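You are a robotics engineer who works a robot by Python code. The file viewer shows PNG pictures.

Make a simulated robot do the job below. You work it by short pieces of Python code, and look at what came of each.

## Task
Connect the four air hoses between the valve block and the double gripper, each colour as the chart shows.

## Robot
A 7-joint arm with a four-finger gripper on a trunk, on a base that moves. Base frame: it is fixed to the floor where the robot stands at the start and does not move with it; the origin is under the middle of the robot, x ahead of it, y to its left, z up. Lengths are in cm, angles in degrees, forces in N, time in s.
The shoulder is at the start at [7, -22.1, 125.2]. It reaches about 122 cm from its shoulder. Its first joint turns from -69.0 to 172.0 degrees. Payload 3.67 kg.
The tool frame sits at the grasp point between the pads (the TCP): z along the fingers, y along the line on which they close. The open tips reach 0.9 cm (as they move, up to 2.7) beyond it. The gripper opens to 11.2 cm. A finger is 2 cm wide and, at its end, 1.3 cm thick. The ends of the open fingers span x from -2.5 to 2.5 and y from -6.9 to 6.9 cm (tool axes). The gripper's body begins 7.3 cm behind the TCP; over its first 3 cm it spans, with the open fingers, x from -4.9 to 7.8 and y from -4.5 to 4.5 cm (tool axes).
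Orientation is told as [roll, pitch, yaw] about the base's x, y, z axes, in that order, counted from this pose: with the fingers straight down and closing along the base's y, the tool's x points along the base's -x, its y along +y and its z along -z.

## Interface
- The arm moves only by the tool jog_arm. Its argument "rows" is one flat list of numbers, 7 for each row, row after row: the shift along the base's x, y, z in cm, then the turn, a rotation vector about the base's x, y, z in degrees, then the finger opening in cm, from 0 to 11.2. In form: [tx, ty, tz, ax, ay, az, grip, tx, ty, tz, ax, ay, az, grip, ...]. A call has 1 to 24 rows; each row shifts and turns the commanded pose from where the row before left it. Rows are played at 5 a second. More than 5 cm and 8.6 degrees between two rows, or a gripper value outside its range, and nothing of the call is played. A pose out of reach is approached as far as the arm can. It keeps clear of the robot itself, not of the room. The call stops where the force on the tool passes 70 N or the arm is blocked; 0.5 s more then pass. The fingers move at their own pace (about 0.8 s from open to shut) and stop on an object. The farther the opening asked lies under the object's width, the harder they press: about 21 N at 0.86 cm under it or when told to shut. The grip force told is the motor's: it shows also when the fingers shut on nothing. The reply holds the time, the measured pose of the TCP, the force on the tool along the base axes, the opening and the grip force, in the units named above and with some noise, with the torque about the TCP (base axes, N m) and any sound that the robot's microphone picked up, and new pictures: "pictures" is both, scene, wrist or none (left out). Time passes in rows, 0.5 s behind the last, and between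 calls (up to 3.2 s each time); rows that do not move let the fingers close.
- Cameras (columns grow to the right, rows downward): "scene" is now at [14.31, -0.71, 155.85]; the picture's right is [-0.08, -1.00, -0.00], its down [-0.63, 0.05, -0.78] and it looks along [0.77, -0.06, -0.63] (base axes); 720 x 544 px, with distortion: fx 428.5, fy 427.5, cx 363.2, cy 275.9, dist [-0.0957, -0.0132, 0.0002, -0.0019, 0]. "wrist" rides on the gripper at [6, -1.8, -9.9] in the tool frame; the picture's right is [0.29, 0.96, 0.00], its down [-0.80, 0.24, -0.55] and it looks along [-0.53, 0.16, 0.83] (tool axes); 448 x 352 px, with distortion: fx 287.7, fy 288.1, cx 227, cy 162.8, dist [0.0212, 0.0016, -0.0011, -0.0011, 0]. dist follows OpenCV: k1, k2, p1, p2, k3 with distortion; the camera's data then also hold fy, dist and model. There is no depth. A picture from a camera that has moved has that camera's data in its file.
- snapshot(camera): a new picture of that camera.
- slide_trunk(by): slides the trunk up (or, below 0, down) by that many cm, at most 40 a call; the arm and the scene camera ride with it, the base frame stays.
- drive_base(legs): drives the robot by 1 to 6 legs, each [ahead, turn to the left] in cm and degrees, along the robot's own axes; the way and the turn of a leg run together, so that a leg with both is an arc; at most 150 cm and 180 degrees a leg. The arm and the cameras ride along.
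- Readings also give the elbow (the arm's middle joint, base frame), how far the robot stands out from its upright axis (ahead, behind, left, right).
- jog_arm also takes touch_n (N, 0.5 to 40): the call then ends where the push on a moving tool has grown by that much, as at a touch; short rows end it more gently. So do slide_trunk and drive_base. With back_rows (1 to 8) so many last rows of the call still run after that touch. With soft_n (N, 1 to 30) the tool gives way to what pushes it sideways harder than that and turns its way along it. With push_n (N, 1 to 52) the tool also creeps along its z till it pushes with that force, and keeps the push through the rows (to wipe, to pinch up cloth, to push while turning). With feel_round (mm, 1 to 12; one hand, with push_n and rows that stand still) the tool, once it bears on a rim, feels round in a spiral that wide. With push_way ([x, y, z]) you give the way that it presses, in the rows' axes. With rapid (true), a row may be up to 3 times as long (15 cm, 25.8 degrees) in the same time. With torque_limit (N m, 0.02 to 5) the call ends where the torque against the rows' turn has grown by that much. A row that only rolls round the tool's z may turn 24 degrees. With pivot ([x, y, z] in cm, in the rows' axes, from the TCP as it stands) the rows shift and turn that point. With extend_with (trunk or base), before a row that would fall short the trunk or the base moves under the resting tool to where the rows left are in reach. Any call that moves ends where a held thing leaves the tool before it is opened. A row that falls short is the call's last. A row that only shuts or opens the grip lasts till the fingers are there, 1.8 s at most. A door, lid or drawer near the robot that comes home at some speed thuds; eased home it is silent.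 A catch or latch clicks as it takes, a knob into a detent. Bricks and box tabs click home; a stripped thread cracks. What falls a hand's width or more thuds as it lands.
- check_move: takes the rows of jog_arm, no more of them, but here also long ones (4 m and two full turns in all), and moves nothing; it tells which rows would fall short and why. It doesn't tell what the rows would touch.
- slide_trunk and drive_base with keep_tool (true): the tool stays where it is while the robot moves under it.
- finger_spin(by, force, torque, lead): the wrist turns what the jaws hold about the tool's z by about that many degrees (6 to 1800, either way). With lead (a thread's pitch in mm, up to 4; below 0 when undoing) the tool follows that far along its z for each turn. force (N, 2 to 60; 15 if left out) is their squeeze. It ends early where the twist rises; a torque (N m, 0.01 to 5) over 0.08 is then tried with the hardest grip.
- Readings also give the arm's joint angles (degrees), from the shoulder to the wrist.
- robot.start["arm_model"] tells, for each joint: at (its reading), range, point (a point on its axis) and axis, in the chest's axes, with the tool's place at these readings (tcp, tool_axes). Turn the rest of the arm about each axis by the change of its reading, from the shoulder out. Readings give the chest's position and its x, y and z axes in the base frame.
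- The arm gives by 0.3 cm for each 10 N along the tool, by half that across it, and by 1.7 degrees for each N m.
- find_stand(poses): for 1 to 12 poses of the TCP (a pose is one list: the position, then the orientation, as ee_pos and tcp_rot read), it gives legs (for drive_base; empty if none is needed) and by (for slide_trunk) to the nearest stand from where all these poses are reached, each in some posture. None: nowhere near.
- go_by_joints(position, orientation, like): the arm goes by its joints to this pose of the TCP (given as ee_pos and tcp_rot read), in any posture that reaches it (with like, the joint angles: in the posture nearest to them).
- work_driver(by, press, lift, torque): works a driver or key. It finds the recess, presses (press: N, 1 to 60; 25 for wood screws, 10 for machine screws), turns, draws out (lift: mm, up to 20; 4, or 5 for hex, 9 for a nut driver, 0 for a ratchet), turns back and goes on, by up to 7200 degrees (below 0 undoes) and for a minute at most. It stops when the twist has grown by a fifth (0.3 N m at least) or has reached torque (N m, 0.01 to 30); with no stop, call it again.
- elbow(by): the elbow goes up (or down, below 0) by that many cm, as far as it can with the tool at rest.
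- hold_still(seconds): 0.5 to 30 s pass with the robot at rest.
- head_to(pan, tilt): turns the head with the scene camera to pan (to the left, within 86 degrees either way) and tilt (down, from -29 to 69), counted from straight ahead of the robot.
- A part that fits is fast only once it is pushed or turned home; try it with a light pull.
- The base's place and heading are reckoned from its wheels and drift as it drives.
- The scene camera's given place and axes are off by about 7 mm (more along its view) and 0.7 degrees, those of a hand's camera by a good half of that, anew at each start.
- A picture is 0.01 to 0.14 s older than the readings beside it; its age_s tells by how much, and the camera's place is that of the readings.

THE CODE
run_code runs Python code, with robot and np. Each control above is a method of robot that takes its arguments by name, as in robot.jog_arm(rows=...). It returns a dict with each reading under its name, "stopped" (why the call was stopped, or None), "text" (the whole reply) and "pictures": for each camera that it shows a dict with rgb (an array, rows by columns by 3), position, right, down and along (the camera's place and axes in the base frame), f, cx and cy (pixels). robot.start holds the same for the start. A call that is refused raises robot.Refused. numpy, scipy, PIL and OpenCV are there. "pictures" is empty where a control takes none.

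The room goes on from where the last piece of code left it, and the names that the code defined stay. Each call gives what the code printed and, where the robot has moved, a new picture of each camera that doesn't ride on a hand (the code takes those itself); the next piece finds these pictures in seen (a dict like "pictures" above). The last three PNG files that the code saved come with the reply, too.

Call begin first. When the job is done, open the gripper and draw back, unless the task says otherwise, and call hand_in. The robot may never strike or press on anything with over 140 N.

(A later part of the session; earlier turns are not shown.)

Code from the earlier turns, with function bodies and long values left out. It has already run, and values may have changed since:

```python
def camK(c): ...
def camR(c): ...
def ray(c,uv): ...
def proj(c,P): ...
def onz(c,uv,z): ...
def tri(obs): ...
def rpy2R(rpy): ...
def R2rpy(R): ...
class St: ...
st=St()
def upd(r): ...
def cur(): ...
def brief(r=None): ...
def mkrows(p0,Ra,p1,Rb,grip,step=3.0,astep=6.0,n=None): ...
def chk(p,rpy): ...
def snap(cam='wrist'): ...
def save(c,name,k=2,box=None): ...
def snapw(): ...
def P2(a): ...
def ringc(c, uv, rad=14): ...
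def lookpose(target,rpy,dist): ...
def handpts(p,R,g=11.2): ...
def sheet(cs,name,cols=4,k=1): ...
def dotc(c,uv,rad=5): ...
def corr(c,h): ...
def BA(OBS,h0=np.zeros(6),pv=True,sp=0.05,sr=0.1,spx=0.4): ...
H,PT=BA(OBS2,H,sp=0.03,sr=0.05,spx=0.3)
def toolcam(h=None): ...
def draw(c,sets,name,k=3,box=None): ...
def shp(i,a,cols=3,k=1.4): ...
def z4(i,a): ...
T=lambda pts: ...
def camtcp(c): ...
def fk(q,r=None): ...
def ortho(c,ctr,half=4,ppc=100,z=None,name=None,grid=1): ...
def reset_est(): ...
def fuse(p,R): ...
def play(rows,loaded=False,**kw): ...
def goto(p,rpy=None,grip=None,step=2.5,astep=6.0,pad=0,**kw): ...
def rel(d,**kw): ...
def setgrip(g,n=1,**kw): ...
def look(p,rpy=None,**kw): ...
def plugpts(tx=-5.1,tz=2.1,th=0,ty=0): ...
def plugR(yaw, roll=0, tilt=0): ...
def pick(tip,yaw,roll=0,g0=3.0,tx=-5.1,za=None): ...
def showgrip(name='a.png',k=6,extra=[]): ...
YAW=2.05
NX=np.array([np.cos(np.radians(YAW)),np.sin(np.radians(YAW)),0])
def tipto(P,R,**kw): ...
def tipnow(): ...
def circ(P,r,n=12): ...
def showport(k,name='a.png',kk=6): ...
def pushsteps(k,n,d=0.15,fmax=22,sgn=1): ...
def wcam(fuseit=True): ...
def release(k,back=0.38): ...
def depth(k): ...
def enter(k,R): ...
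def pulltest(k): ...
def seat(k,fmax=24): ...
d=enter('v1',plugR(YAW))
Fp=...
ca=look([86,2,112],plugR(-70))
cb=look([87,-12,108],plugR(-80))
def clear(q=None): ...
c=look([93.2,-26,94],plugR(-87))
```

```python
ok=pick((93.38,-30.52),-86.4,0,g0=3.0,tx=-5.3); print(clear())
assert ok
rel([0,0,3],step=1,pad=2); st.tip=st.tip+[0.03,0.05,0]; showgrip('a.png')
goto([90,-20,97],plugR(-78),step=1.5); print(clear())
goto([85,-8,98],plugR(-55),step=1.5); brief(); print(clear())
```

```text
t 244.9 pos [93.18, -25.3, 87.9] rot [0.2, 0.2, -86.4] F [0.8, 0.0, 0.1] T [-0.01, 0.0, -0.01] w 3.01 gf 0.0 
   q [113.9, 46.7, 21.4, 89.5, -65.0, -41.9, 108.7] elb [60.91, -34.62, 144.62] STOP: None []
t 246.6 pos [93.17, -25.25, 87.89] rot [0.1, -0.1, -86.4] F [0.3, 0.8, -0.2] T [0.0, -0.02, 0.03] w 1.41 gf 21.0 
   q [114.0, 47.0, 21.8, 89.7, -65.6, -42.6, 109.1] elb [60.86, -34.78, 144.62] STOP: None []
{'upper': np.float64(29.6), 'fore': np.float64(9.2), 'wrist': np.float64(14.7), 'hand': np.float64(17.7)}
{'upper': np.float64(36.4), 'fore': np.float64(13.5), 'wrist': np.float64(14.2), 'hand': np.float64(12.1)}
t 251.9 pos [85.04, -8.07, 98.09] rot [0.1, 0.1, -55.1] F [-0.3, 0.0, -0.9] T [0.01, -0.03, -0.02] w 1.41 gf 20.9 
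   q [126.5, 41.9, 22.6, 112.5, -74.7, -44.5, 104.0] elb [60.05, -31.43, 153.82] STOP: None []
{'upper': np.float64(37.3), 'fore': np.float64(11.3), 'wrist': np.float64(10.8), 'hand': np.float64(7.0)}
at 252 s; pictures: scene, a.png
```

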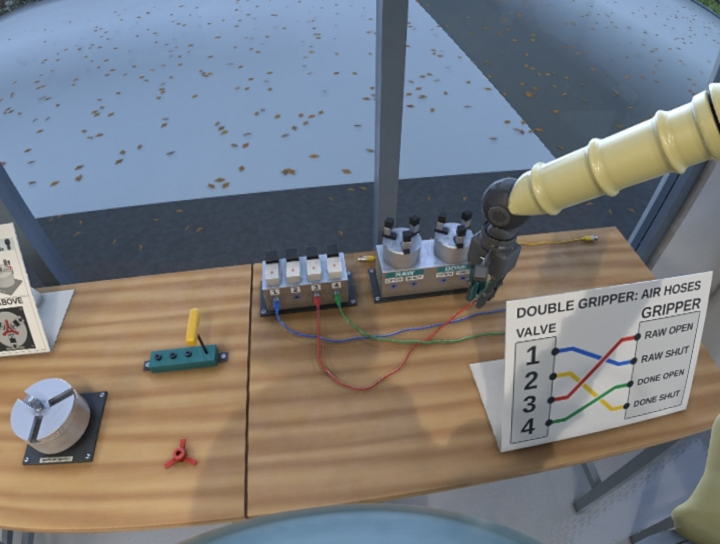

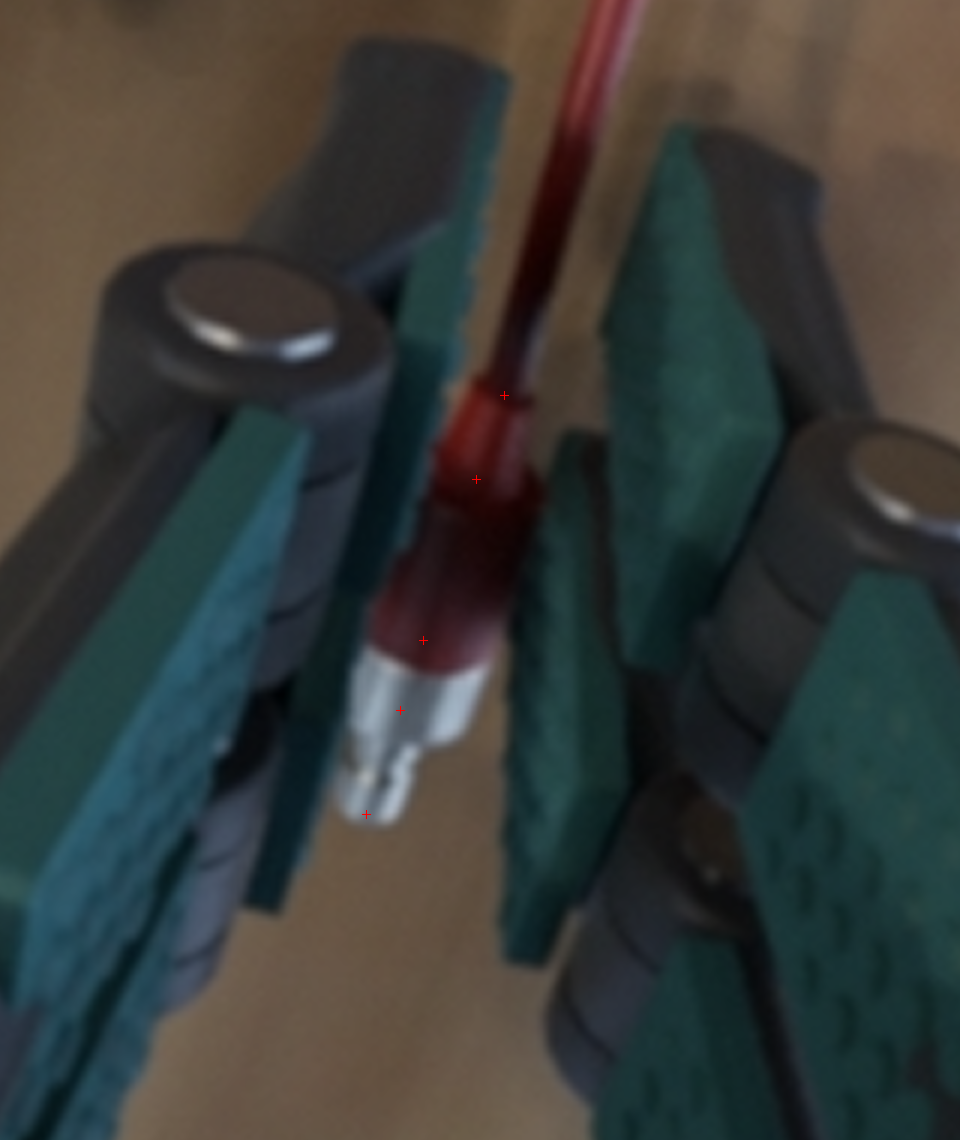

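```python
goto([85.5,3,96],plugR(-25),step=1.5); print(clear())
Rg=plugR(YAW,-12)
tipto(PT['g1']-3.0*NX+[0,0,0.5],Rg,step=1.5,astep=5)
tipto(PT['g1']-1.5*NX,Rg,step=0.7,pad=2); brief(); print(clear())
c=showport('g1'); save(c,'b.png')
sc=snap('scene'); save(sc,'c.png',4,(300,180,520,400))
```

```text
{'upper': np.float64(34.1), 'fore': np.float64(12.3), 'wrist': np.float64(12.6), 'hand': np.float64(10.4)}
t 256.9 pos [88.86, 8.63, 91.41] rot [-12.2, -0.2, 2.1] F [0.1, 0.0, 0.0] T [0.0, 0.0, 0.0] w 1.41 gf 20.8 
   q [113.2, 20.0, 32.3, 104.3, -80.4, -50.4, 68.6] elb [72.45, -13.62, 149.51] STOP: None []
{'upper': np.float64(30.2), 'fore': np.float64(16.0), 'wrist': np.float64(20.2), 'hand': np.float64(17.9)}
tip rel port [-1.49  0.02 -0.02]
at 257 s; pictures: scene, a.png, b.png, c.png
```

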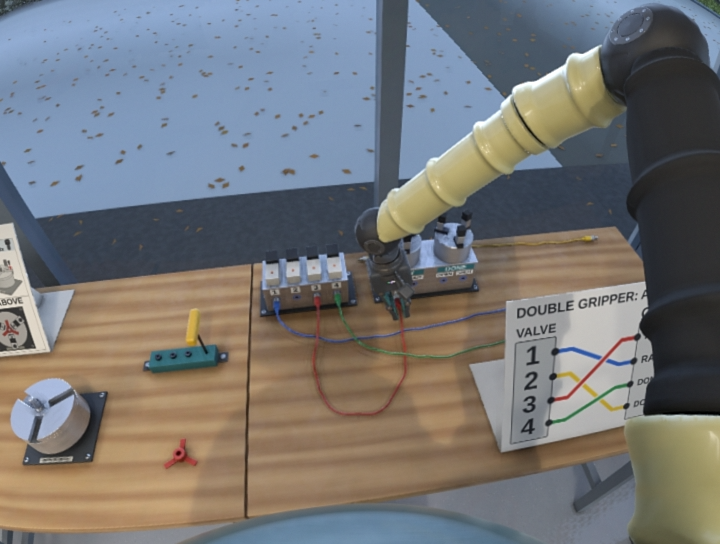

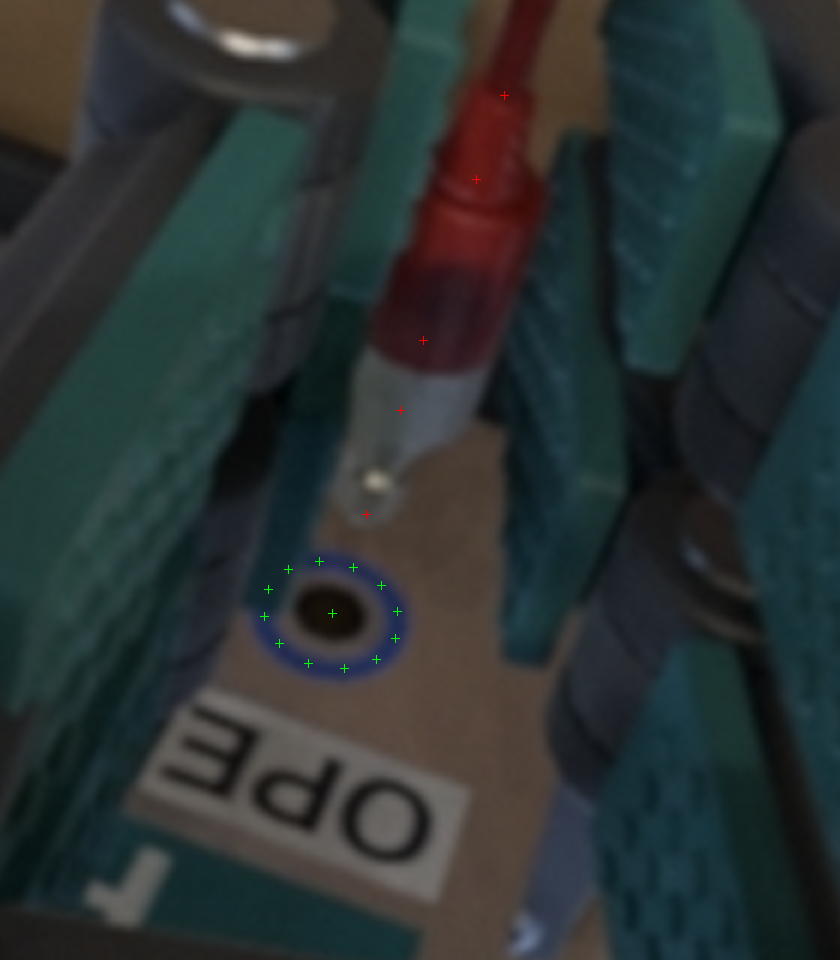

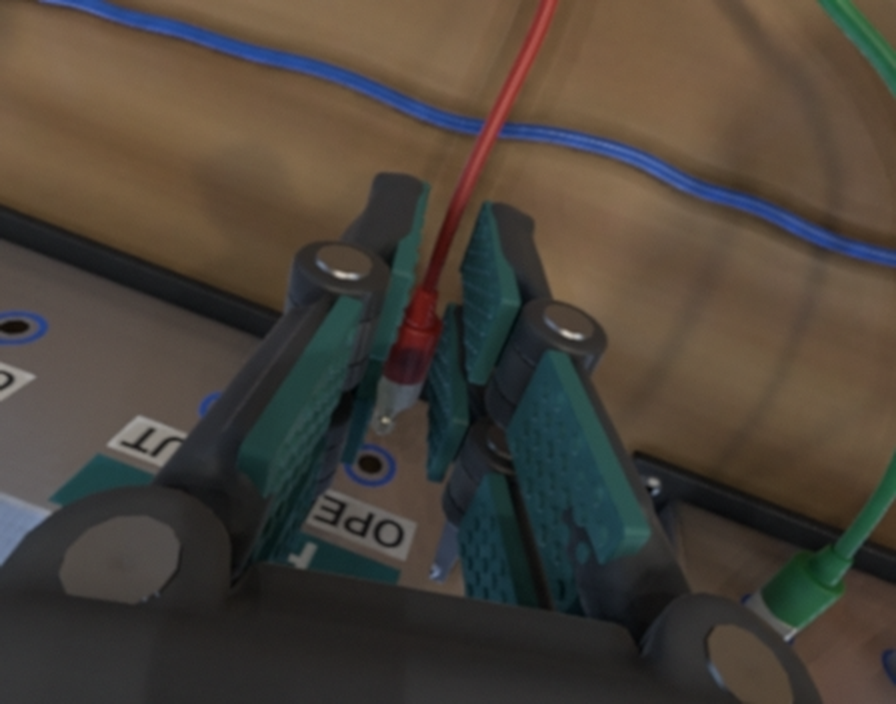

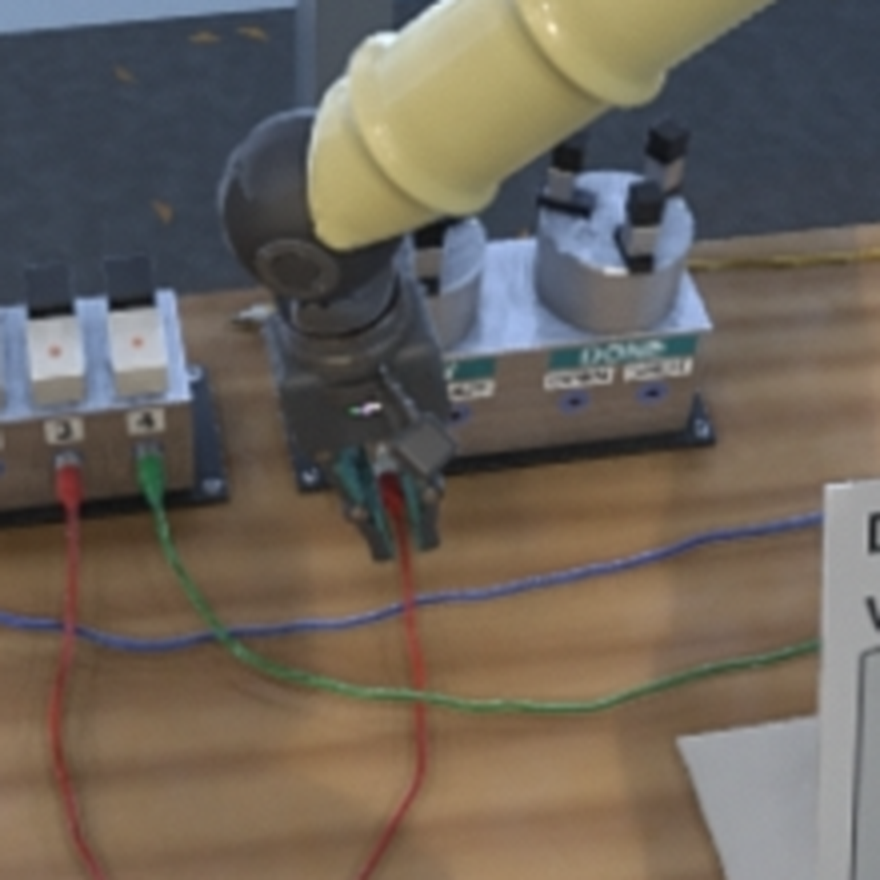

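```python
st.tip[0]+=0.04
d=enter('g1',Rg)
c=showport('g1','b.png')
if d>0.12 and seat('g1'): Fp=pulltest('g1')
c=showport('g1')
sc=snap('scene'); save(sc,'c.png',4,(300,180,520,400))
```

```text
STOPPED stopped in row 10: the force on the tool changed by as much as was asked; the commanded pose now lies on the row's line, as far along as the tool got
entered to 0.40 [-0.6, 0.6, -0.3]
tip rel port [0.4  0.14 0.11]
  meas 0.39 F [-2.8  1.8  0.4] T [0.02, 0.03, 0.06]
  meas 0.46 F [-6.1  0.5  1.1] T [-0.01, 0.1, 0.01]
  meas 0.73 F [-4.7  1.2  0.6] T [-0.01, 0.04, 0.09]
  meas 0.85 F [-5.2  0.1  1.2] T [-0.02, 0.03, -0.02]
  meas 0.93 F [-7.  -0.3  1.5] T [-0.02, 0.08, -0.1]
  meas 1.05 F [-10.3  -1.3   1. ] T [-0.04, 0.17, -0.1]
  meas 1.02 F [-13.4   0.8   1. ] T [-0.03, 0.22, -0.05]
  meas 1.10 F [-16.   -0.1   1.1] T [-0.02, 0.25, -0.07]
  >> heard: snap
  meas 1.38 F [-11.3   0.1   0.7] T [0.01, 0.21, -0.05]
  meas 1.56 F [-11.5  -0.1   0.2] T [0.01, 0.23, -0.08]
  meas 1.58 F [-15.   -2.1   2. ] T [-0.04, 0.21, -0.06]
snapped True
cmd 1.33 meas 1.58 F [2.74 1.1  0.4 ] T [-0.02, -0.08, -0.01] w 1.41
cmd 1.21 meas 1.43 F [ 5.49 -0.4   0.6 ] T [-0.01, -0.13, 0.04] w 1.41
cmd 1.09 meas 1.43 F [10.39 -0.37  0.8 ] T [-0.04, -0.21, 0.03] w 1.41
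pull 10.4 N, depth 1.58 -> 1.43
tip rel port [1.09 0.15 0.14]
at 272 s; pictures: scene, b.png, a.png, c.png
```

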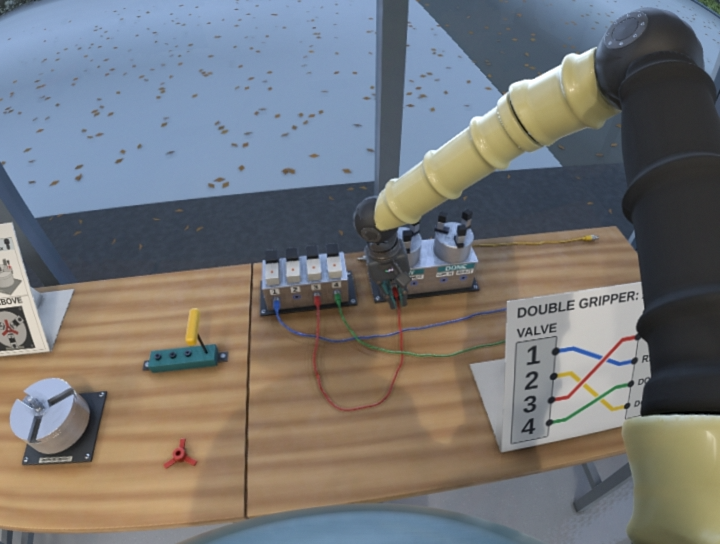

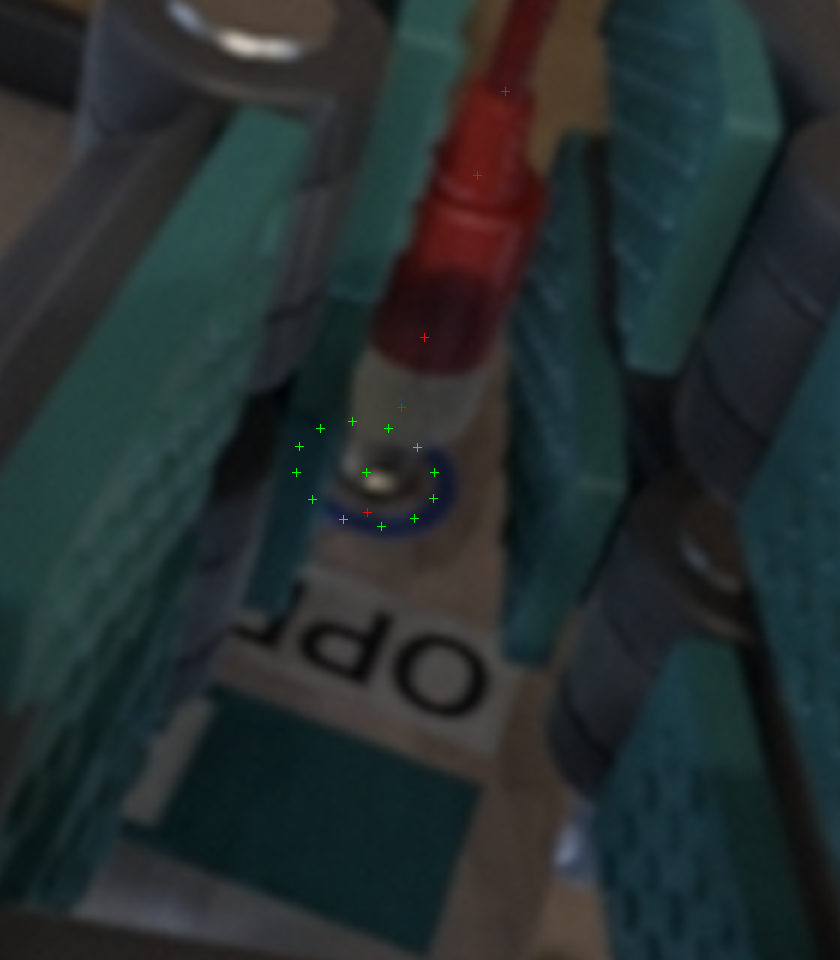

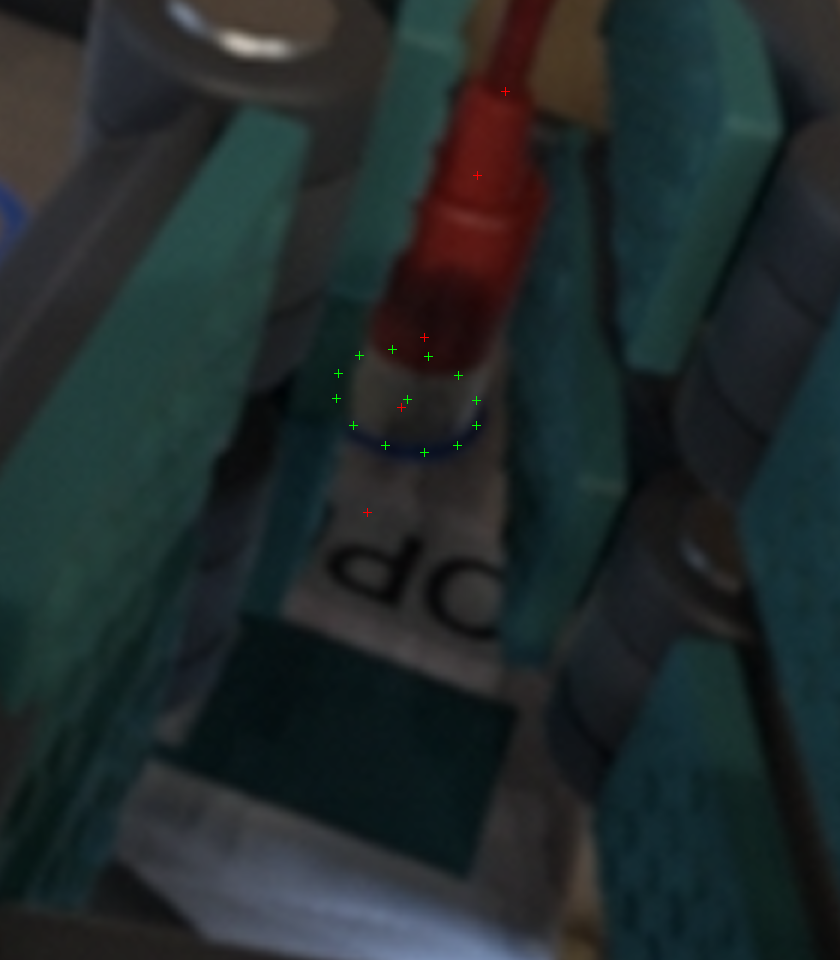

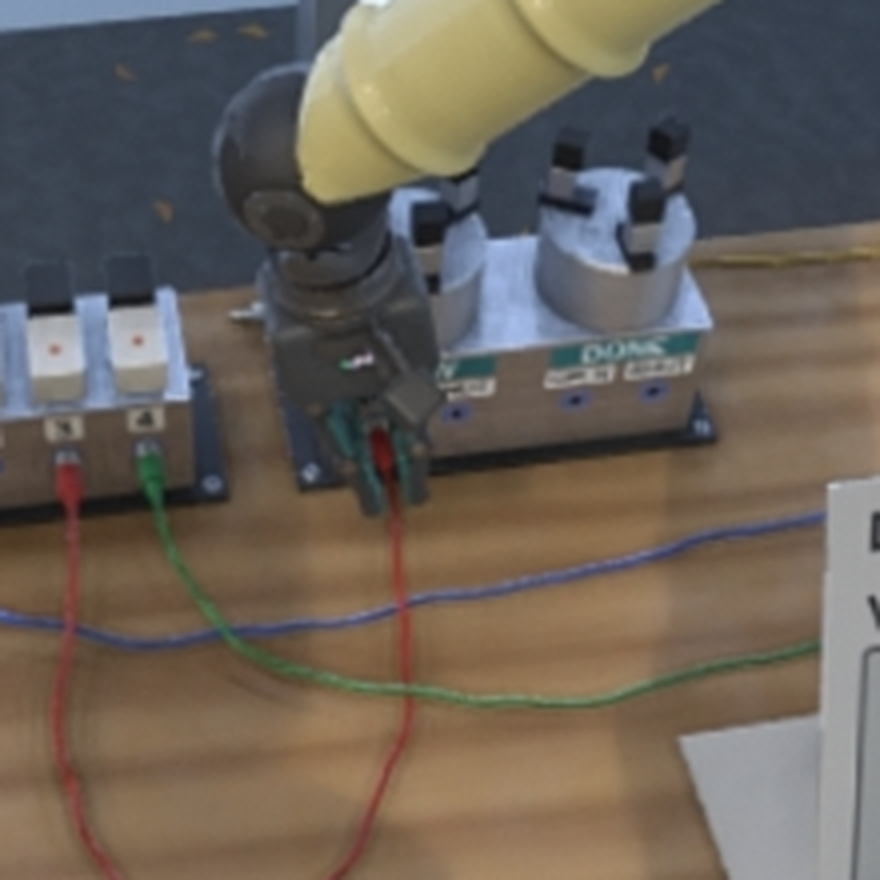

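```python
release('g1',0.033*Fp)
goto([86,8,100],plugR(-20),grip=5); goto([87,-6,102],plugR(-75)); print(clear())
c1=look([88,-17,100],plugR(-88),grip=7); print(clear())
c=look([88.9,-19.5,94],plugR(-90),grip=5); brief(); print(clear())
sheet([ortho(c,(88.9,-22)),ortho(c1,(86,-26),14,800/28,grid=2)],'a.png',2); sheet([c,c1],'b.png',2,2)
```

```text
F before release [2.4, 0.0, 1.5]
t 274.6 pos [91.22, 9.76, 96.47] rot [-11.9, -0.4, 2.0] F [0.7, -0.7, -0.1] T [-0.01, 0.0, -0.02] w 2.57 gf 0.0 
   q [116.1, 20.5, 34.9, 102.6, -75.7, -54.1, 64.2] elb [71.41, -13.66, 151.91] STOP: None []
{'upper': np.float64(38.9), 'fore': np.float64(15.5), 'wrist': np.float64(15.0), 'hand': np.float64(9.4)}
{'upper': np.float64(38.9), 'fore': np.float64(14.4), 'wrist': np.float64(14.1), 'hand': np.float64(10.7)}
t 281.7 pos [88.89, -19.55, 94.04] rot [0.1, -0.1, -90.0] F [-0.1, 1.3, 1.1] T [0.0, 0.0, -0.01] w 4.96 gf 0.0 
   q [124.3, 44.8, 16.4, 101.6, -67.7, -41.7, 121.7] elb [59.0, -33.64, 151.01] STOP: None []
{'upper': np.float64(35.8), 'fore': np.float64(11.0), 'wrist': np.float64(11.8), 'hand': np.float64(11.5)}
at 282 s; pictures: scene, a.png, b.png
```

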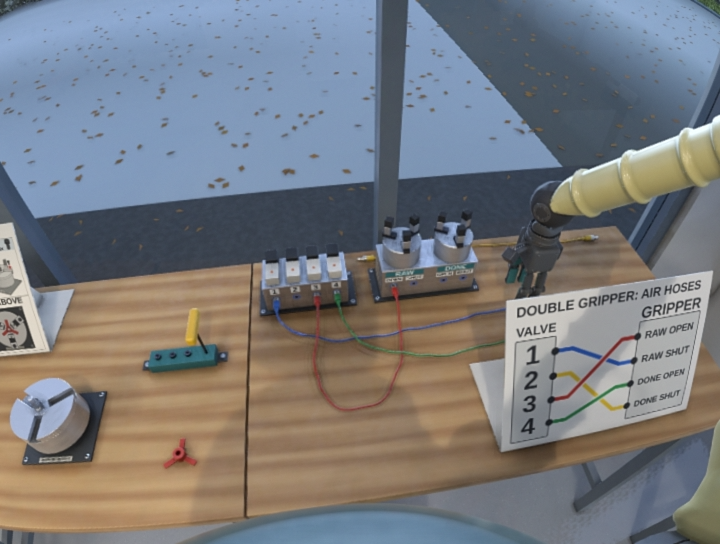

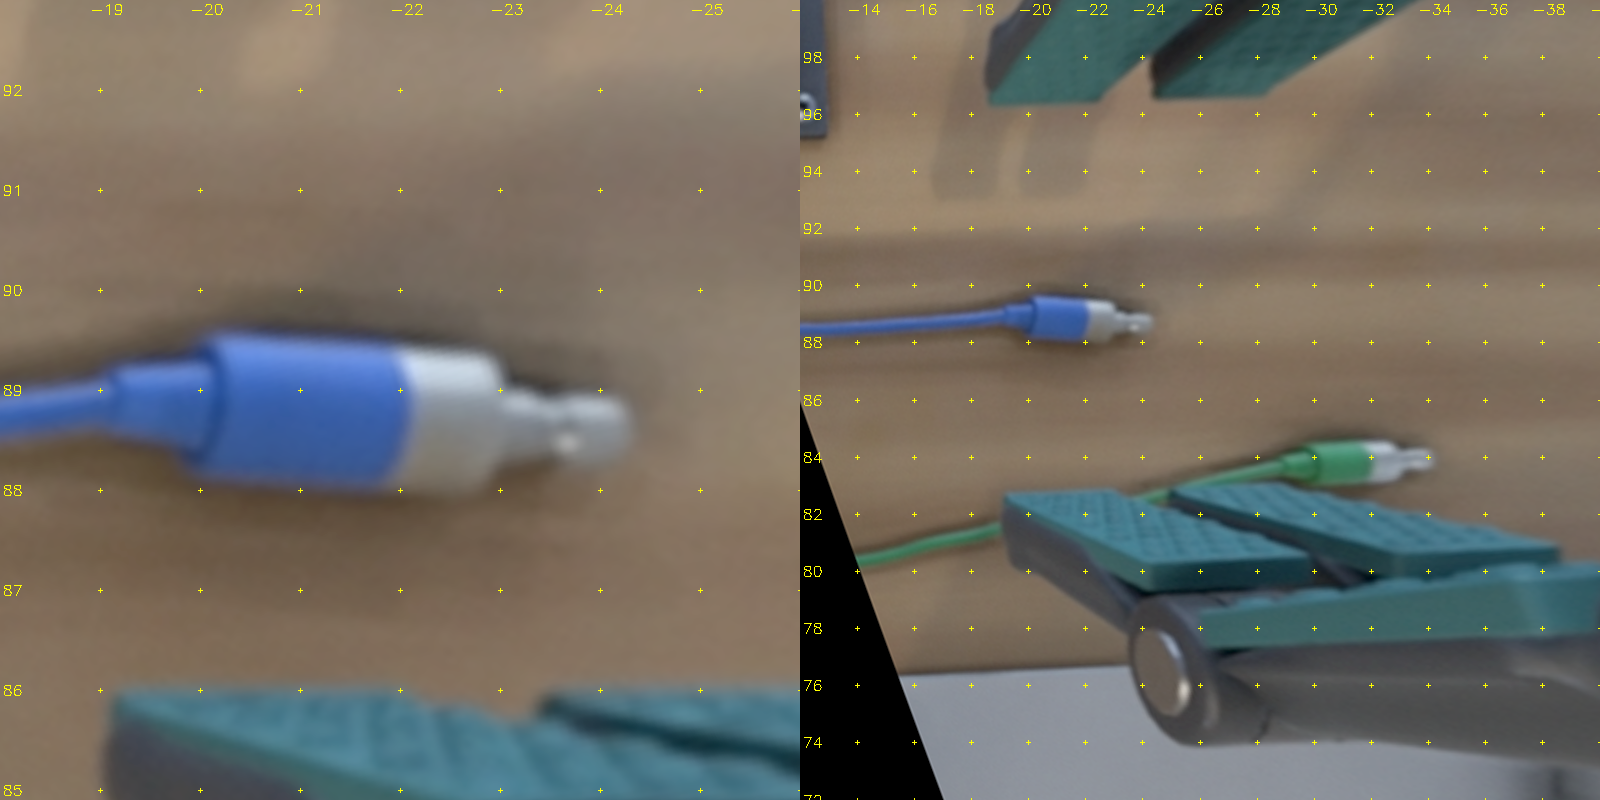

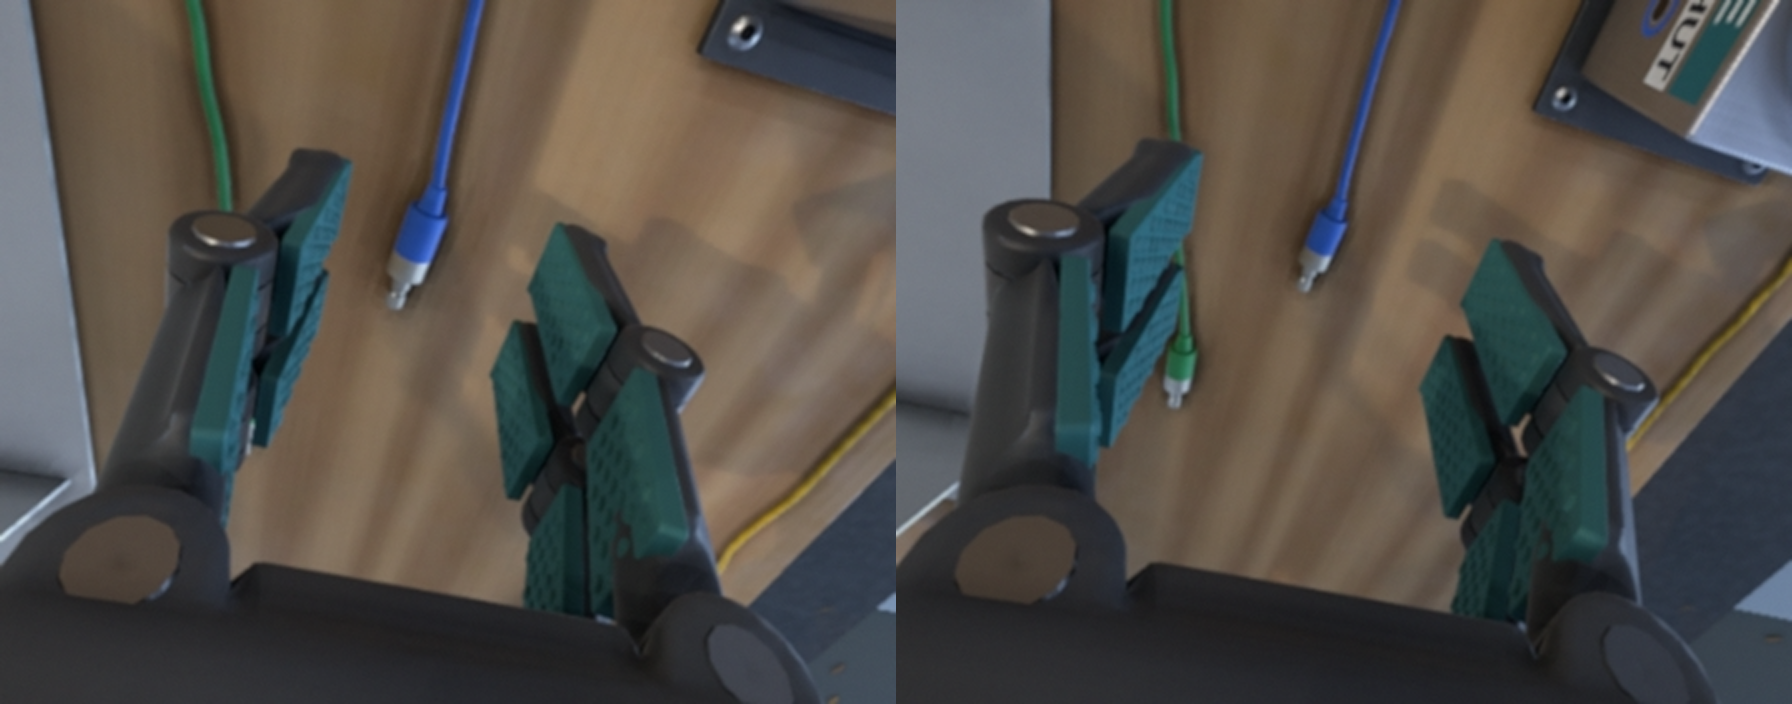

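```python
def clear(q=None):
    p,R,pts=fk(q if q is not None else st.r['joint angles']); sh,el,wr=pts[1],pts[3],pts[5]
    ys=np.linspace(-6,-49,30); ch=np.array([[56.4+16.3*t+0.036*(-6-y),y,85.2+25*t] for y in ys for t in np.linspace(0,1,12)]+[[76.2-3.5*t+0.036*(-6-y),y,85.2+25*t] for y in ys for t in np.linspace(0,1,12)])
    def seg(a,b,r0,r1):
        t=np.linspace(0,1,40); P=a+(b-a)*t[:,None]; return (np.linalg.norm(P[:,None]-ch[None],axis=2).min(1)-(r0+(r1-r0)*t)).min()
    hp=[p+R@np.array(v) for v in [[x,y,z] for x in(-2.8,2.8) for y in(-4.5,4.5) for z in(-7,-13)]+[[9,-2,-11],[-4.9,0,-11]]]
    return 'clear: upper %.1f fore %.1f wrist %.1f hand %.1f'%(seg(sh,el,7,7),seg(el,wr,6,4.5),seg(wr,wr,5,5),min(np.linalg.norm(ch-h,axis=1).min() for h in hp))
ok=pick((88.58,-24.28),-93.3,0,g0=3.0,tx=-5.3); print(clear())
assert ok
rel([0,0,3],step=1,pad=2); st.tip=st.tip+[0.05,0.05,0]; showgrip('a.png')
goto([87,-13,95],plugR(-75),step=1.5); print(clear())
goto([86,-4,95],plugR(-45),step=1.5); brief(); print(clear())
```

```text
t 284.2 pos [88.82, -19.05, 88.0] rot [-0.2, 0.0, -93.4] F [-0.4, -1.1, 0.0] T [0.02, -0.01, -0.01] w 2.97 gf 0.0 
   q [117.8, 42.3, 16.3, 99.1, -68.2, -36.3, 126.1] elb [62.25, -32.15, 148.1] STOP: None []
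t 285.6 pos [88.84, -18.9, 87.86] rot [-0.2, 0.1, -93.4] F [0.0, -0.8, 0.2] T [0.0, 0.03, 0.01] w 1.39 gf 20.1 
   q [117.8, 42.3, 16.4, 99.1, -68.1, -36.3, 126.1] elb [62.29, -32.17, 148.08] STOP: None []
clear: upper 32.3 fore 8.1 wrist 10.7 hand 8.9
clear: upper 36.3 fore 10.7 wrist 10.7 hand 7.8
t 290.3 pos [86.11, -4.13, 94.98] rot [0.1, -0.1, -45.0] F [0.3, -0.9, -0.4] T [0.01, 0.01, 0.02] w 1.39 gf 21.2 
   q [122.2, 37.0, 24.4, 111.0, -75.5, -41.4, 98.2] elb [63.67, -27.83, 152.5] STOP: None []
clear: upper 34.9 fore 10.4 wrist 10.2 hand 7.1
at 290 s; pictures: scene, a.png
```

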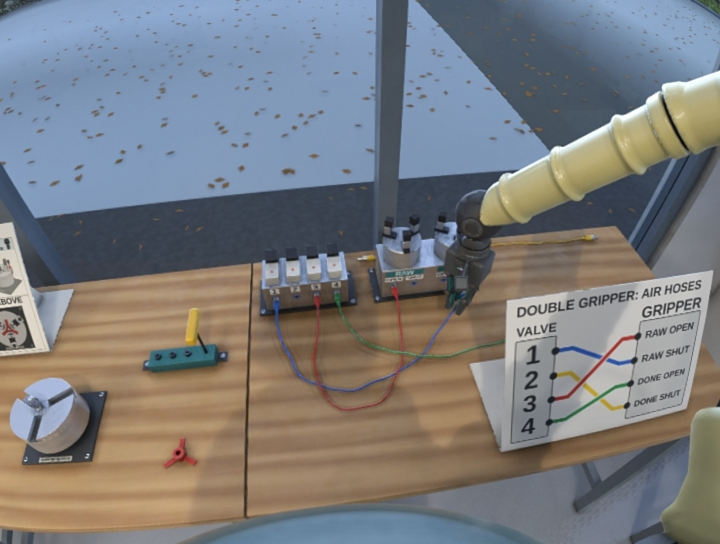

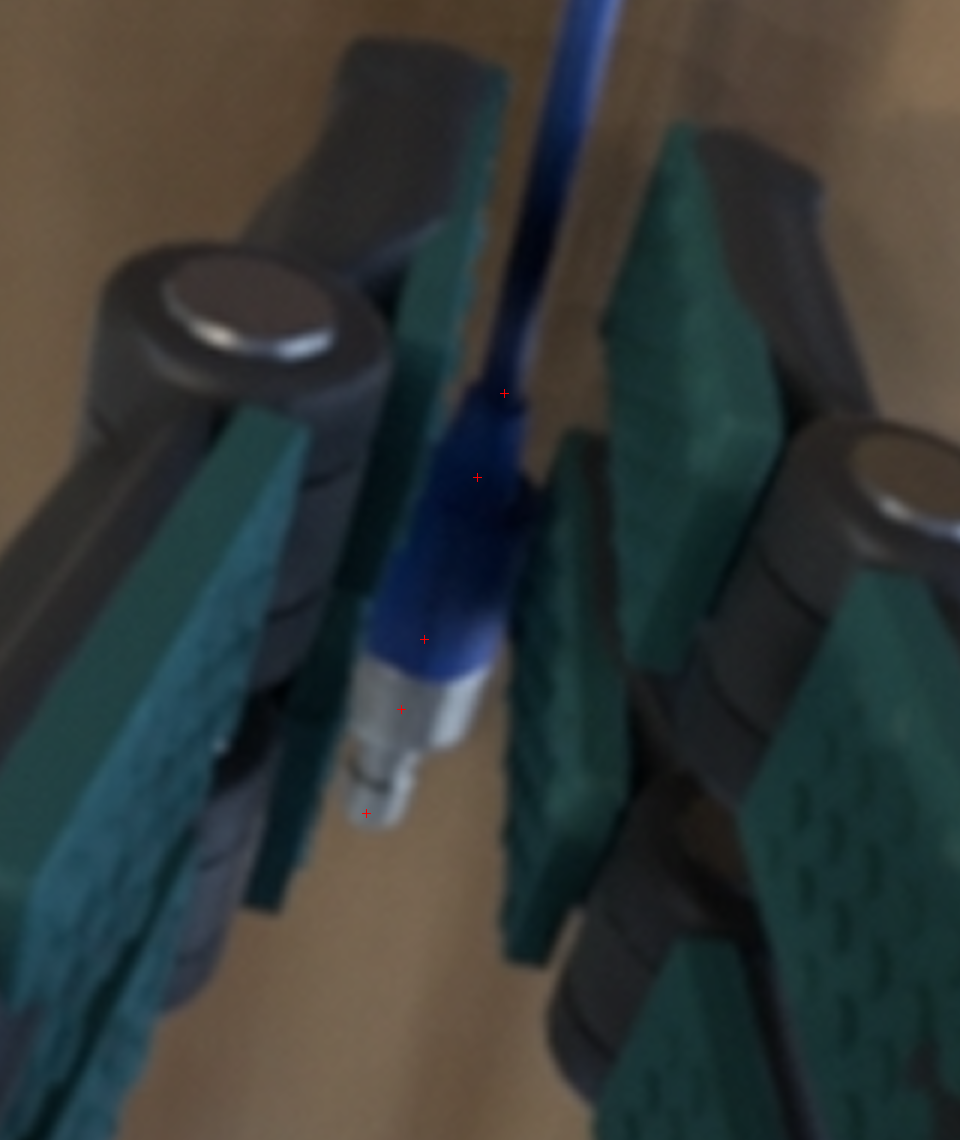

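```python
goto([86.5,2,95],plugR(-15),step=1.5); print(clear())
Rg=plugR(YAW,12)
tipto(PT['g2']-3.0*NX+[0,0,0.7],Rg,step=1.5,astep=5); print(clear())
tipto(PT['g2']-1.5*NX,Rg,step=0.7,pad=2); brief(); print(clear())
c=showport('g2'); save(c,'b.png')
```

```text
clear: upper 33.4 fore 12.0 wrist 12.5 hand 9.3
clear: upper 29.0 fore 9.6 wrist 11.1 hand 6.6
t 294.3 pos [89.27, 2.79, 91.52] rot [12.0, 0.0, 1.8] F [0.3, 0.0, -0.1] T [0.01, 0.0, 0.0] w 1.39 gf 21.2 
   q [110.3, 40.5, 37.8, 104.9, -71.5, -40.3, 45.6] elb [65.45, -30.03, 143.75] STOP: None []
clear: upper 27.7 fore 10.1 wrist 12.4 hand 7.7
tip rel port [-1.46 -0.03  0.01]
at 294 s; pictures: scene, a.png, b.png
```

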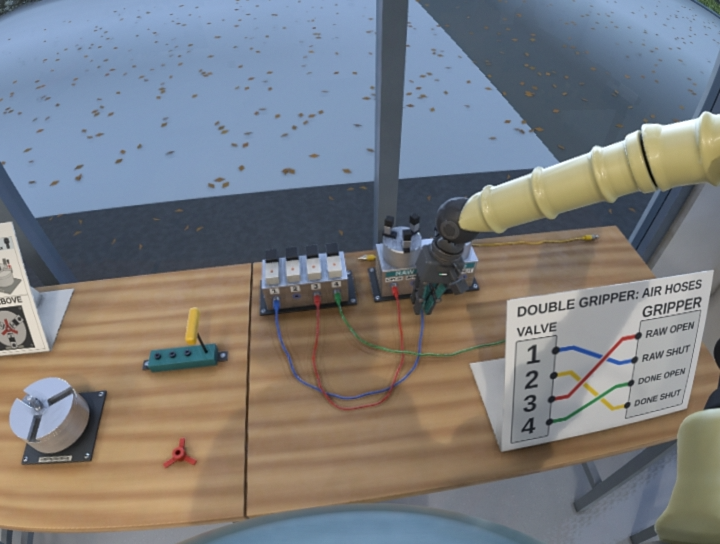

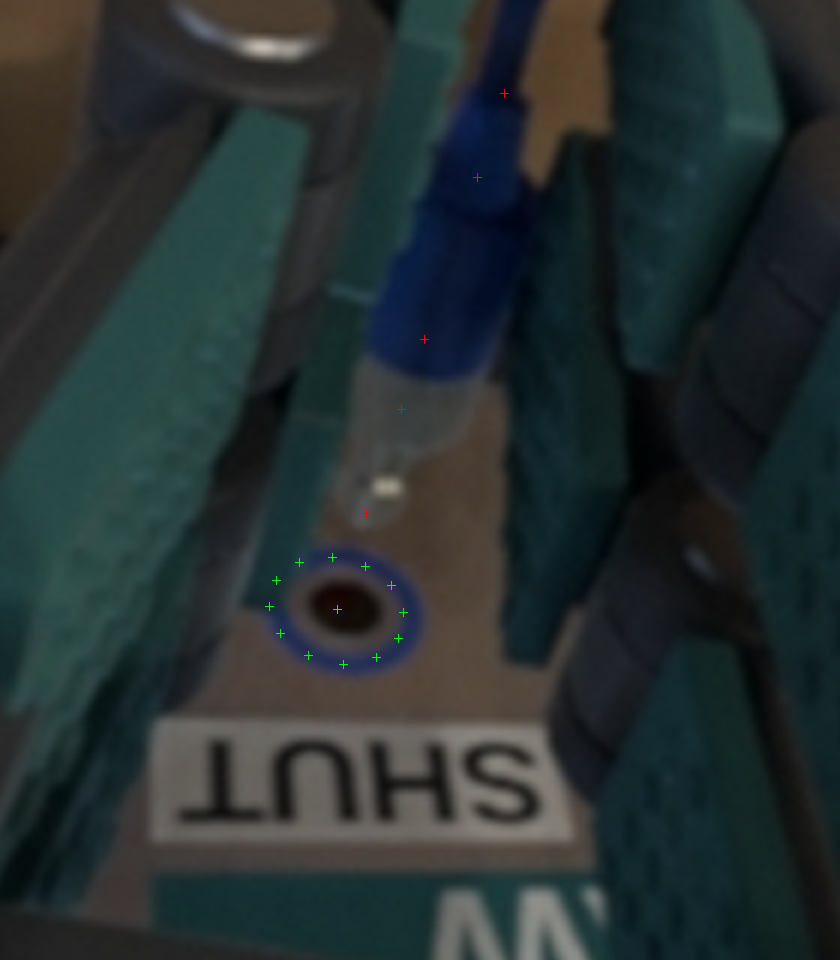

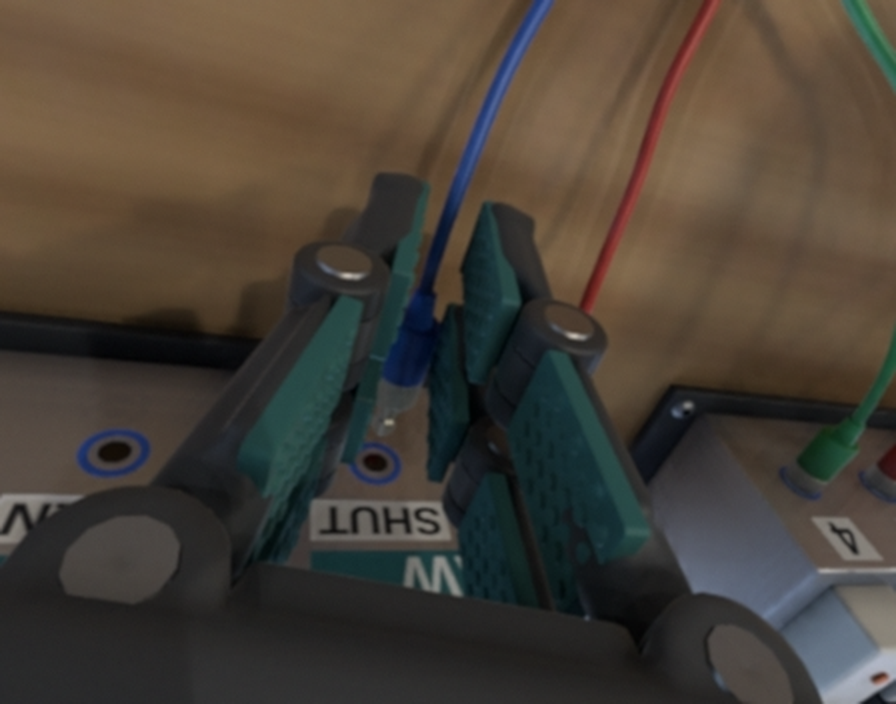

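```python
st.tip[1]=0.0
d=enter('g2',Rg)
c=showport('g2','b.png')
if d>0.12 and seat('g2'): Fp=pulltest('g2')
c=showport('g2')
```

```text
STOPPED stopped in row 5: the force on the tool changed by as much as was asked; the commanded pose now lies on the row's line, as far along as the tool got
entered to -0.13 [-1.5, -0.3, 1.3]
tip rel port [-0.08  0.01  0.06]
tip rel port [-0.08  0.01  0.06]
at 297 s; pictures: scene, b.png, a.png
```

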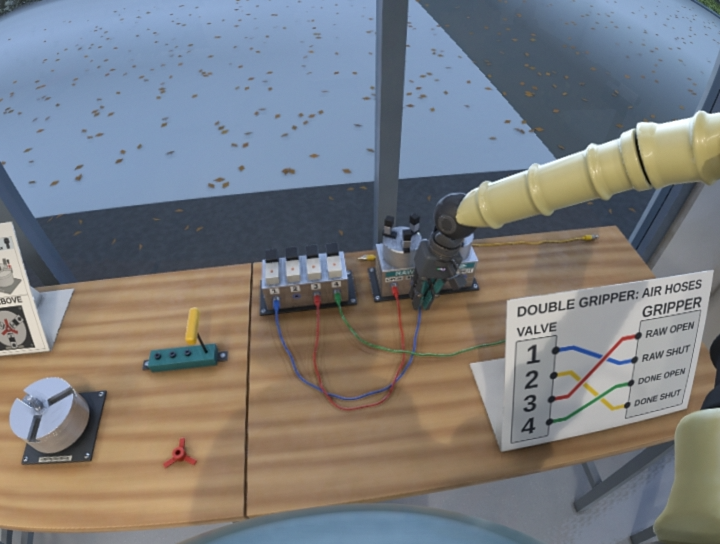

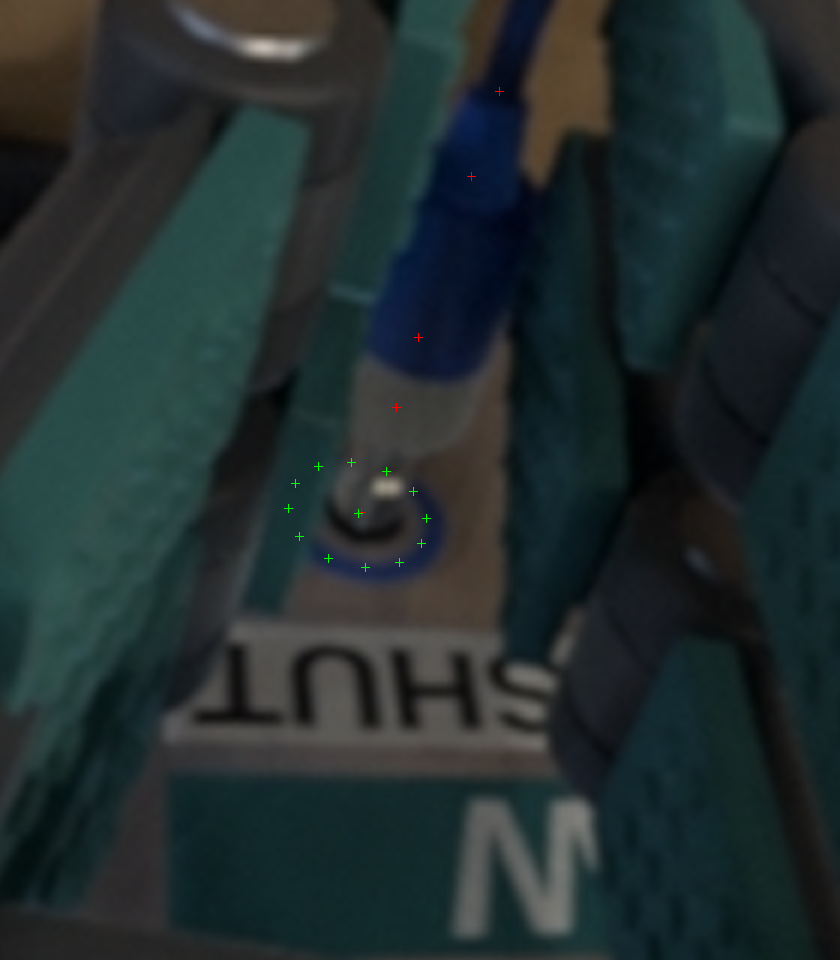

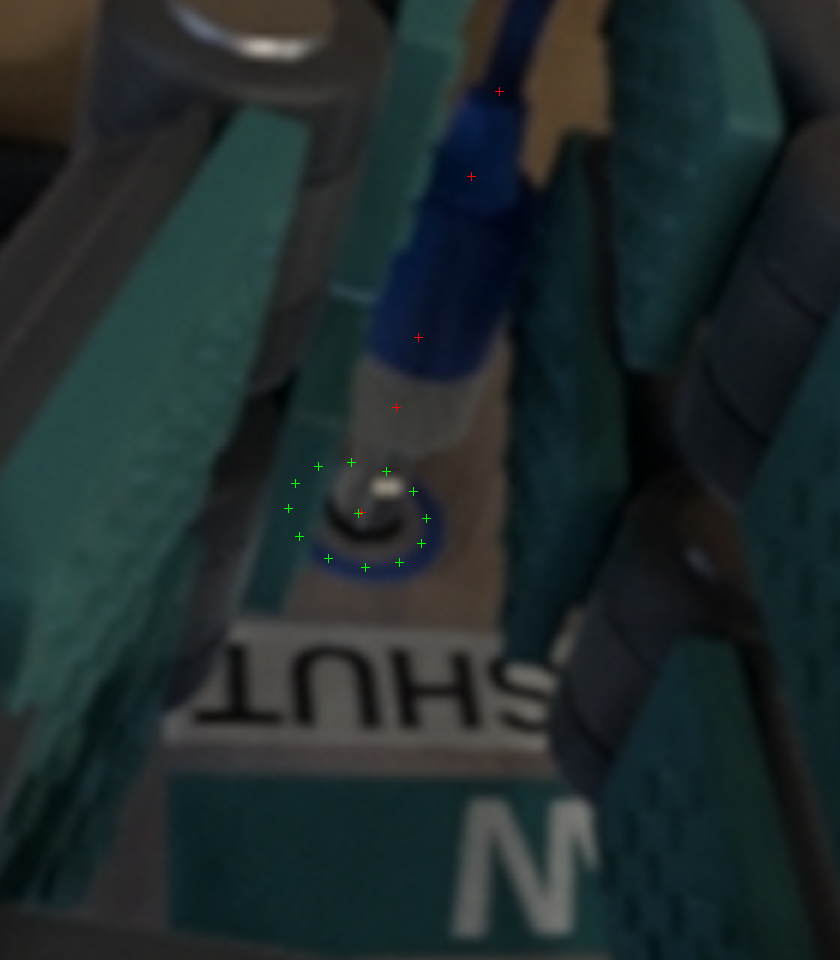

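```python
play([list(-0.15*NX)+[0,0,0,0],list(-0.14*st.cR[:,2])+[0,0,0,0],[0,0,0,0,0,0,0]],loaded=True)
o=rel(1.0*NX,step=0.12,touch_n=4,loaded=True); d=depth('g2'); print(d,o['force'])
c=showport('g2','b.png')
if d>0.12 and seat('g2'): Fp=pulltest('g2')
c=showport('g2')
```

```text
STOPPED stopped in row 6: the force on the tool changed by as much as was asked; the commanded pose now lies on the row's line, as far along as the tool got
0.2247112760617851 [-0.6, 0.5, 1.1]
tip rel port [ 0.22 -0.03  0.23]
  meas 0.25 F [-3.1  0.   2.3] T [0.0, -0.02, 0.04]
  meas 0.33 F [-4.8  0.5  0.8] T [-0.02, 0.02, 0.02]
  meas 0.47 F [-2.8 -0.1  1.1] T [0.02, 0.03, 0.01]
  meas 0.64 F [-3.1  0.2 -0.1] T [-0.03, 0.08, 0.04]
  meas 0.66 F [-5.8  0.2  1.2] T [0.02, 0.05, 0.05]
  meas 0.74 F [-9.5 -0.1 -0.3] T [-0.03, 0.18, 0.08]
  meas 0.88 F [-11.1  -1.1   1.9] T [0.02, 0.12, 0.05]
  meas 0.86 F [-14.4  -1.8   2. ] T [-0.04, 0.18, -0.02]
  meas 0.98 F [-16.3   0.1   0.4] T [0.0, 0.33, 0.05]
  >> heard: snap
  meas 1.28 F [-11.7  -1.4  -0.5] T [-0.02, 0.24, -0.04]
  meas 1.36 F [-14.1  -0.6   0.1] T [-0.01, 0.26, 0.02]
snapped True
cmd 1.18 meas 1.35 F [ 5.18 -0.69 -2.8 ] T [-0.03, 0.04, -0.04] w 1.39
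cmd 1.06 meas 1.31 F [ 6.62  0.56 -2.5 ] T [-0.02, 0.01, -0.07] w 1.39
pull 6.6 N, depth 1.36 -> 1.31
tip rel port [ 1.06 -0.05  0.35]
at 309 s; pictures: scene, b.png, a.png
```

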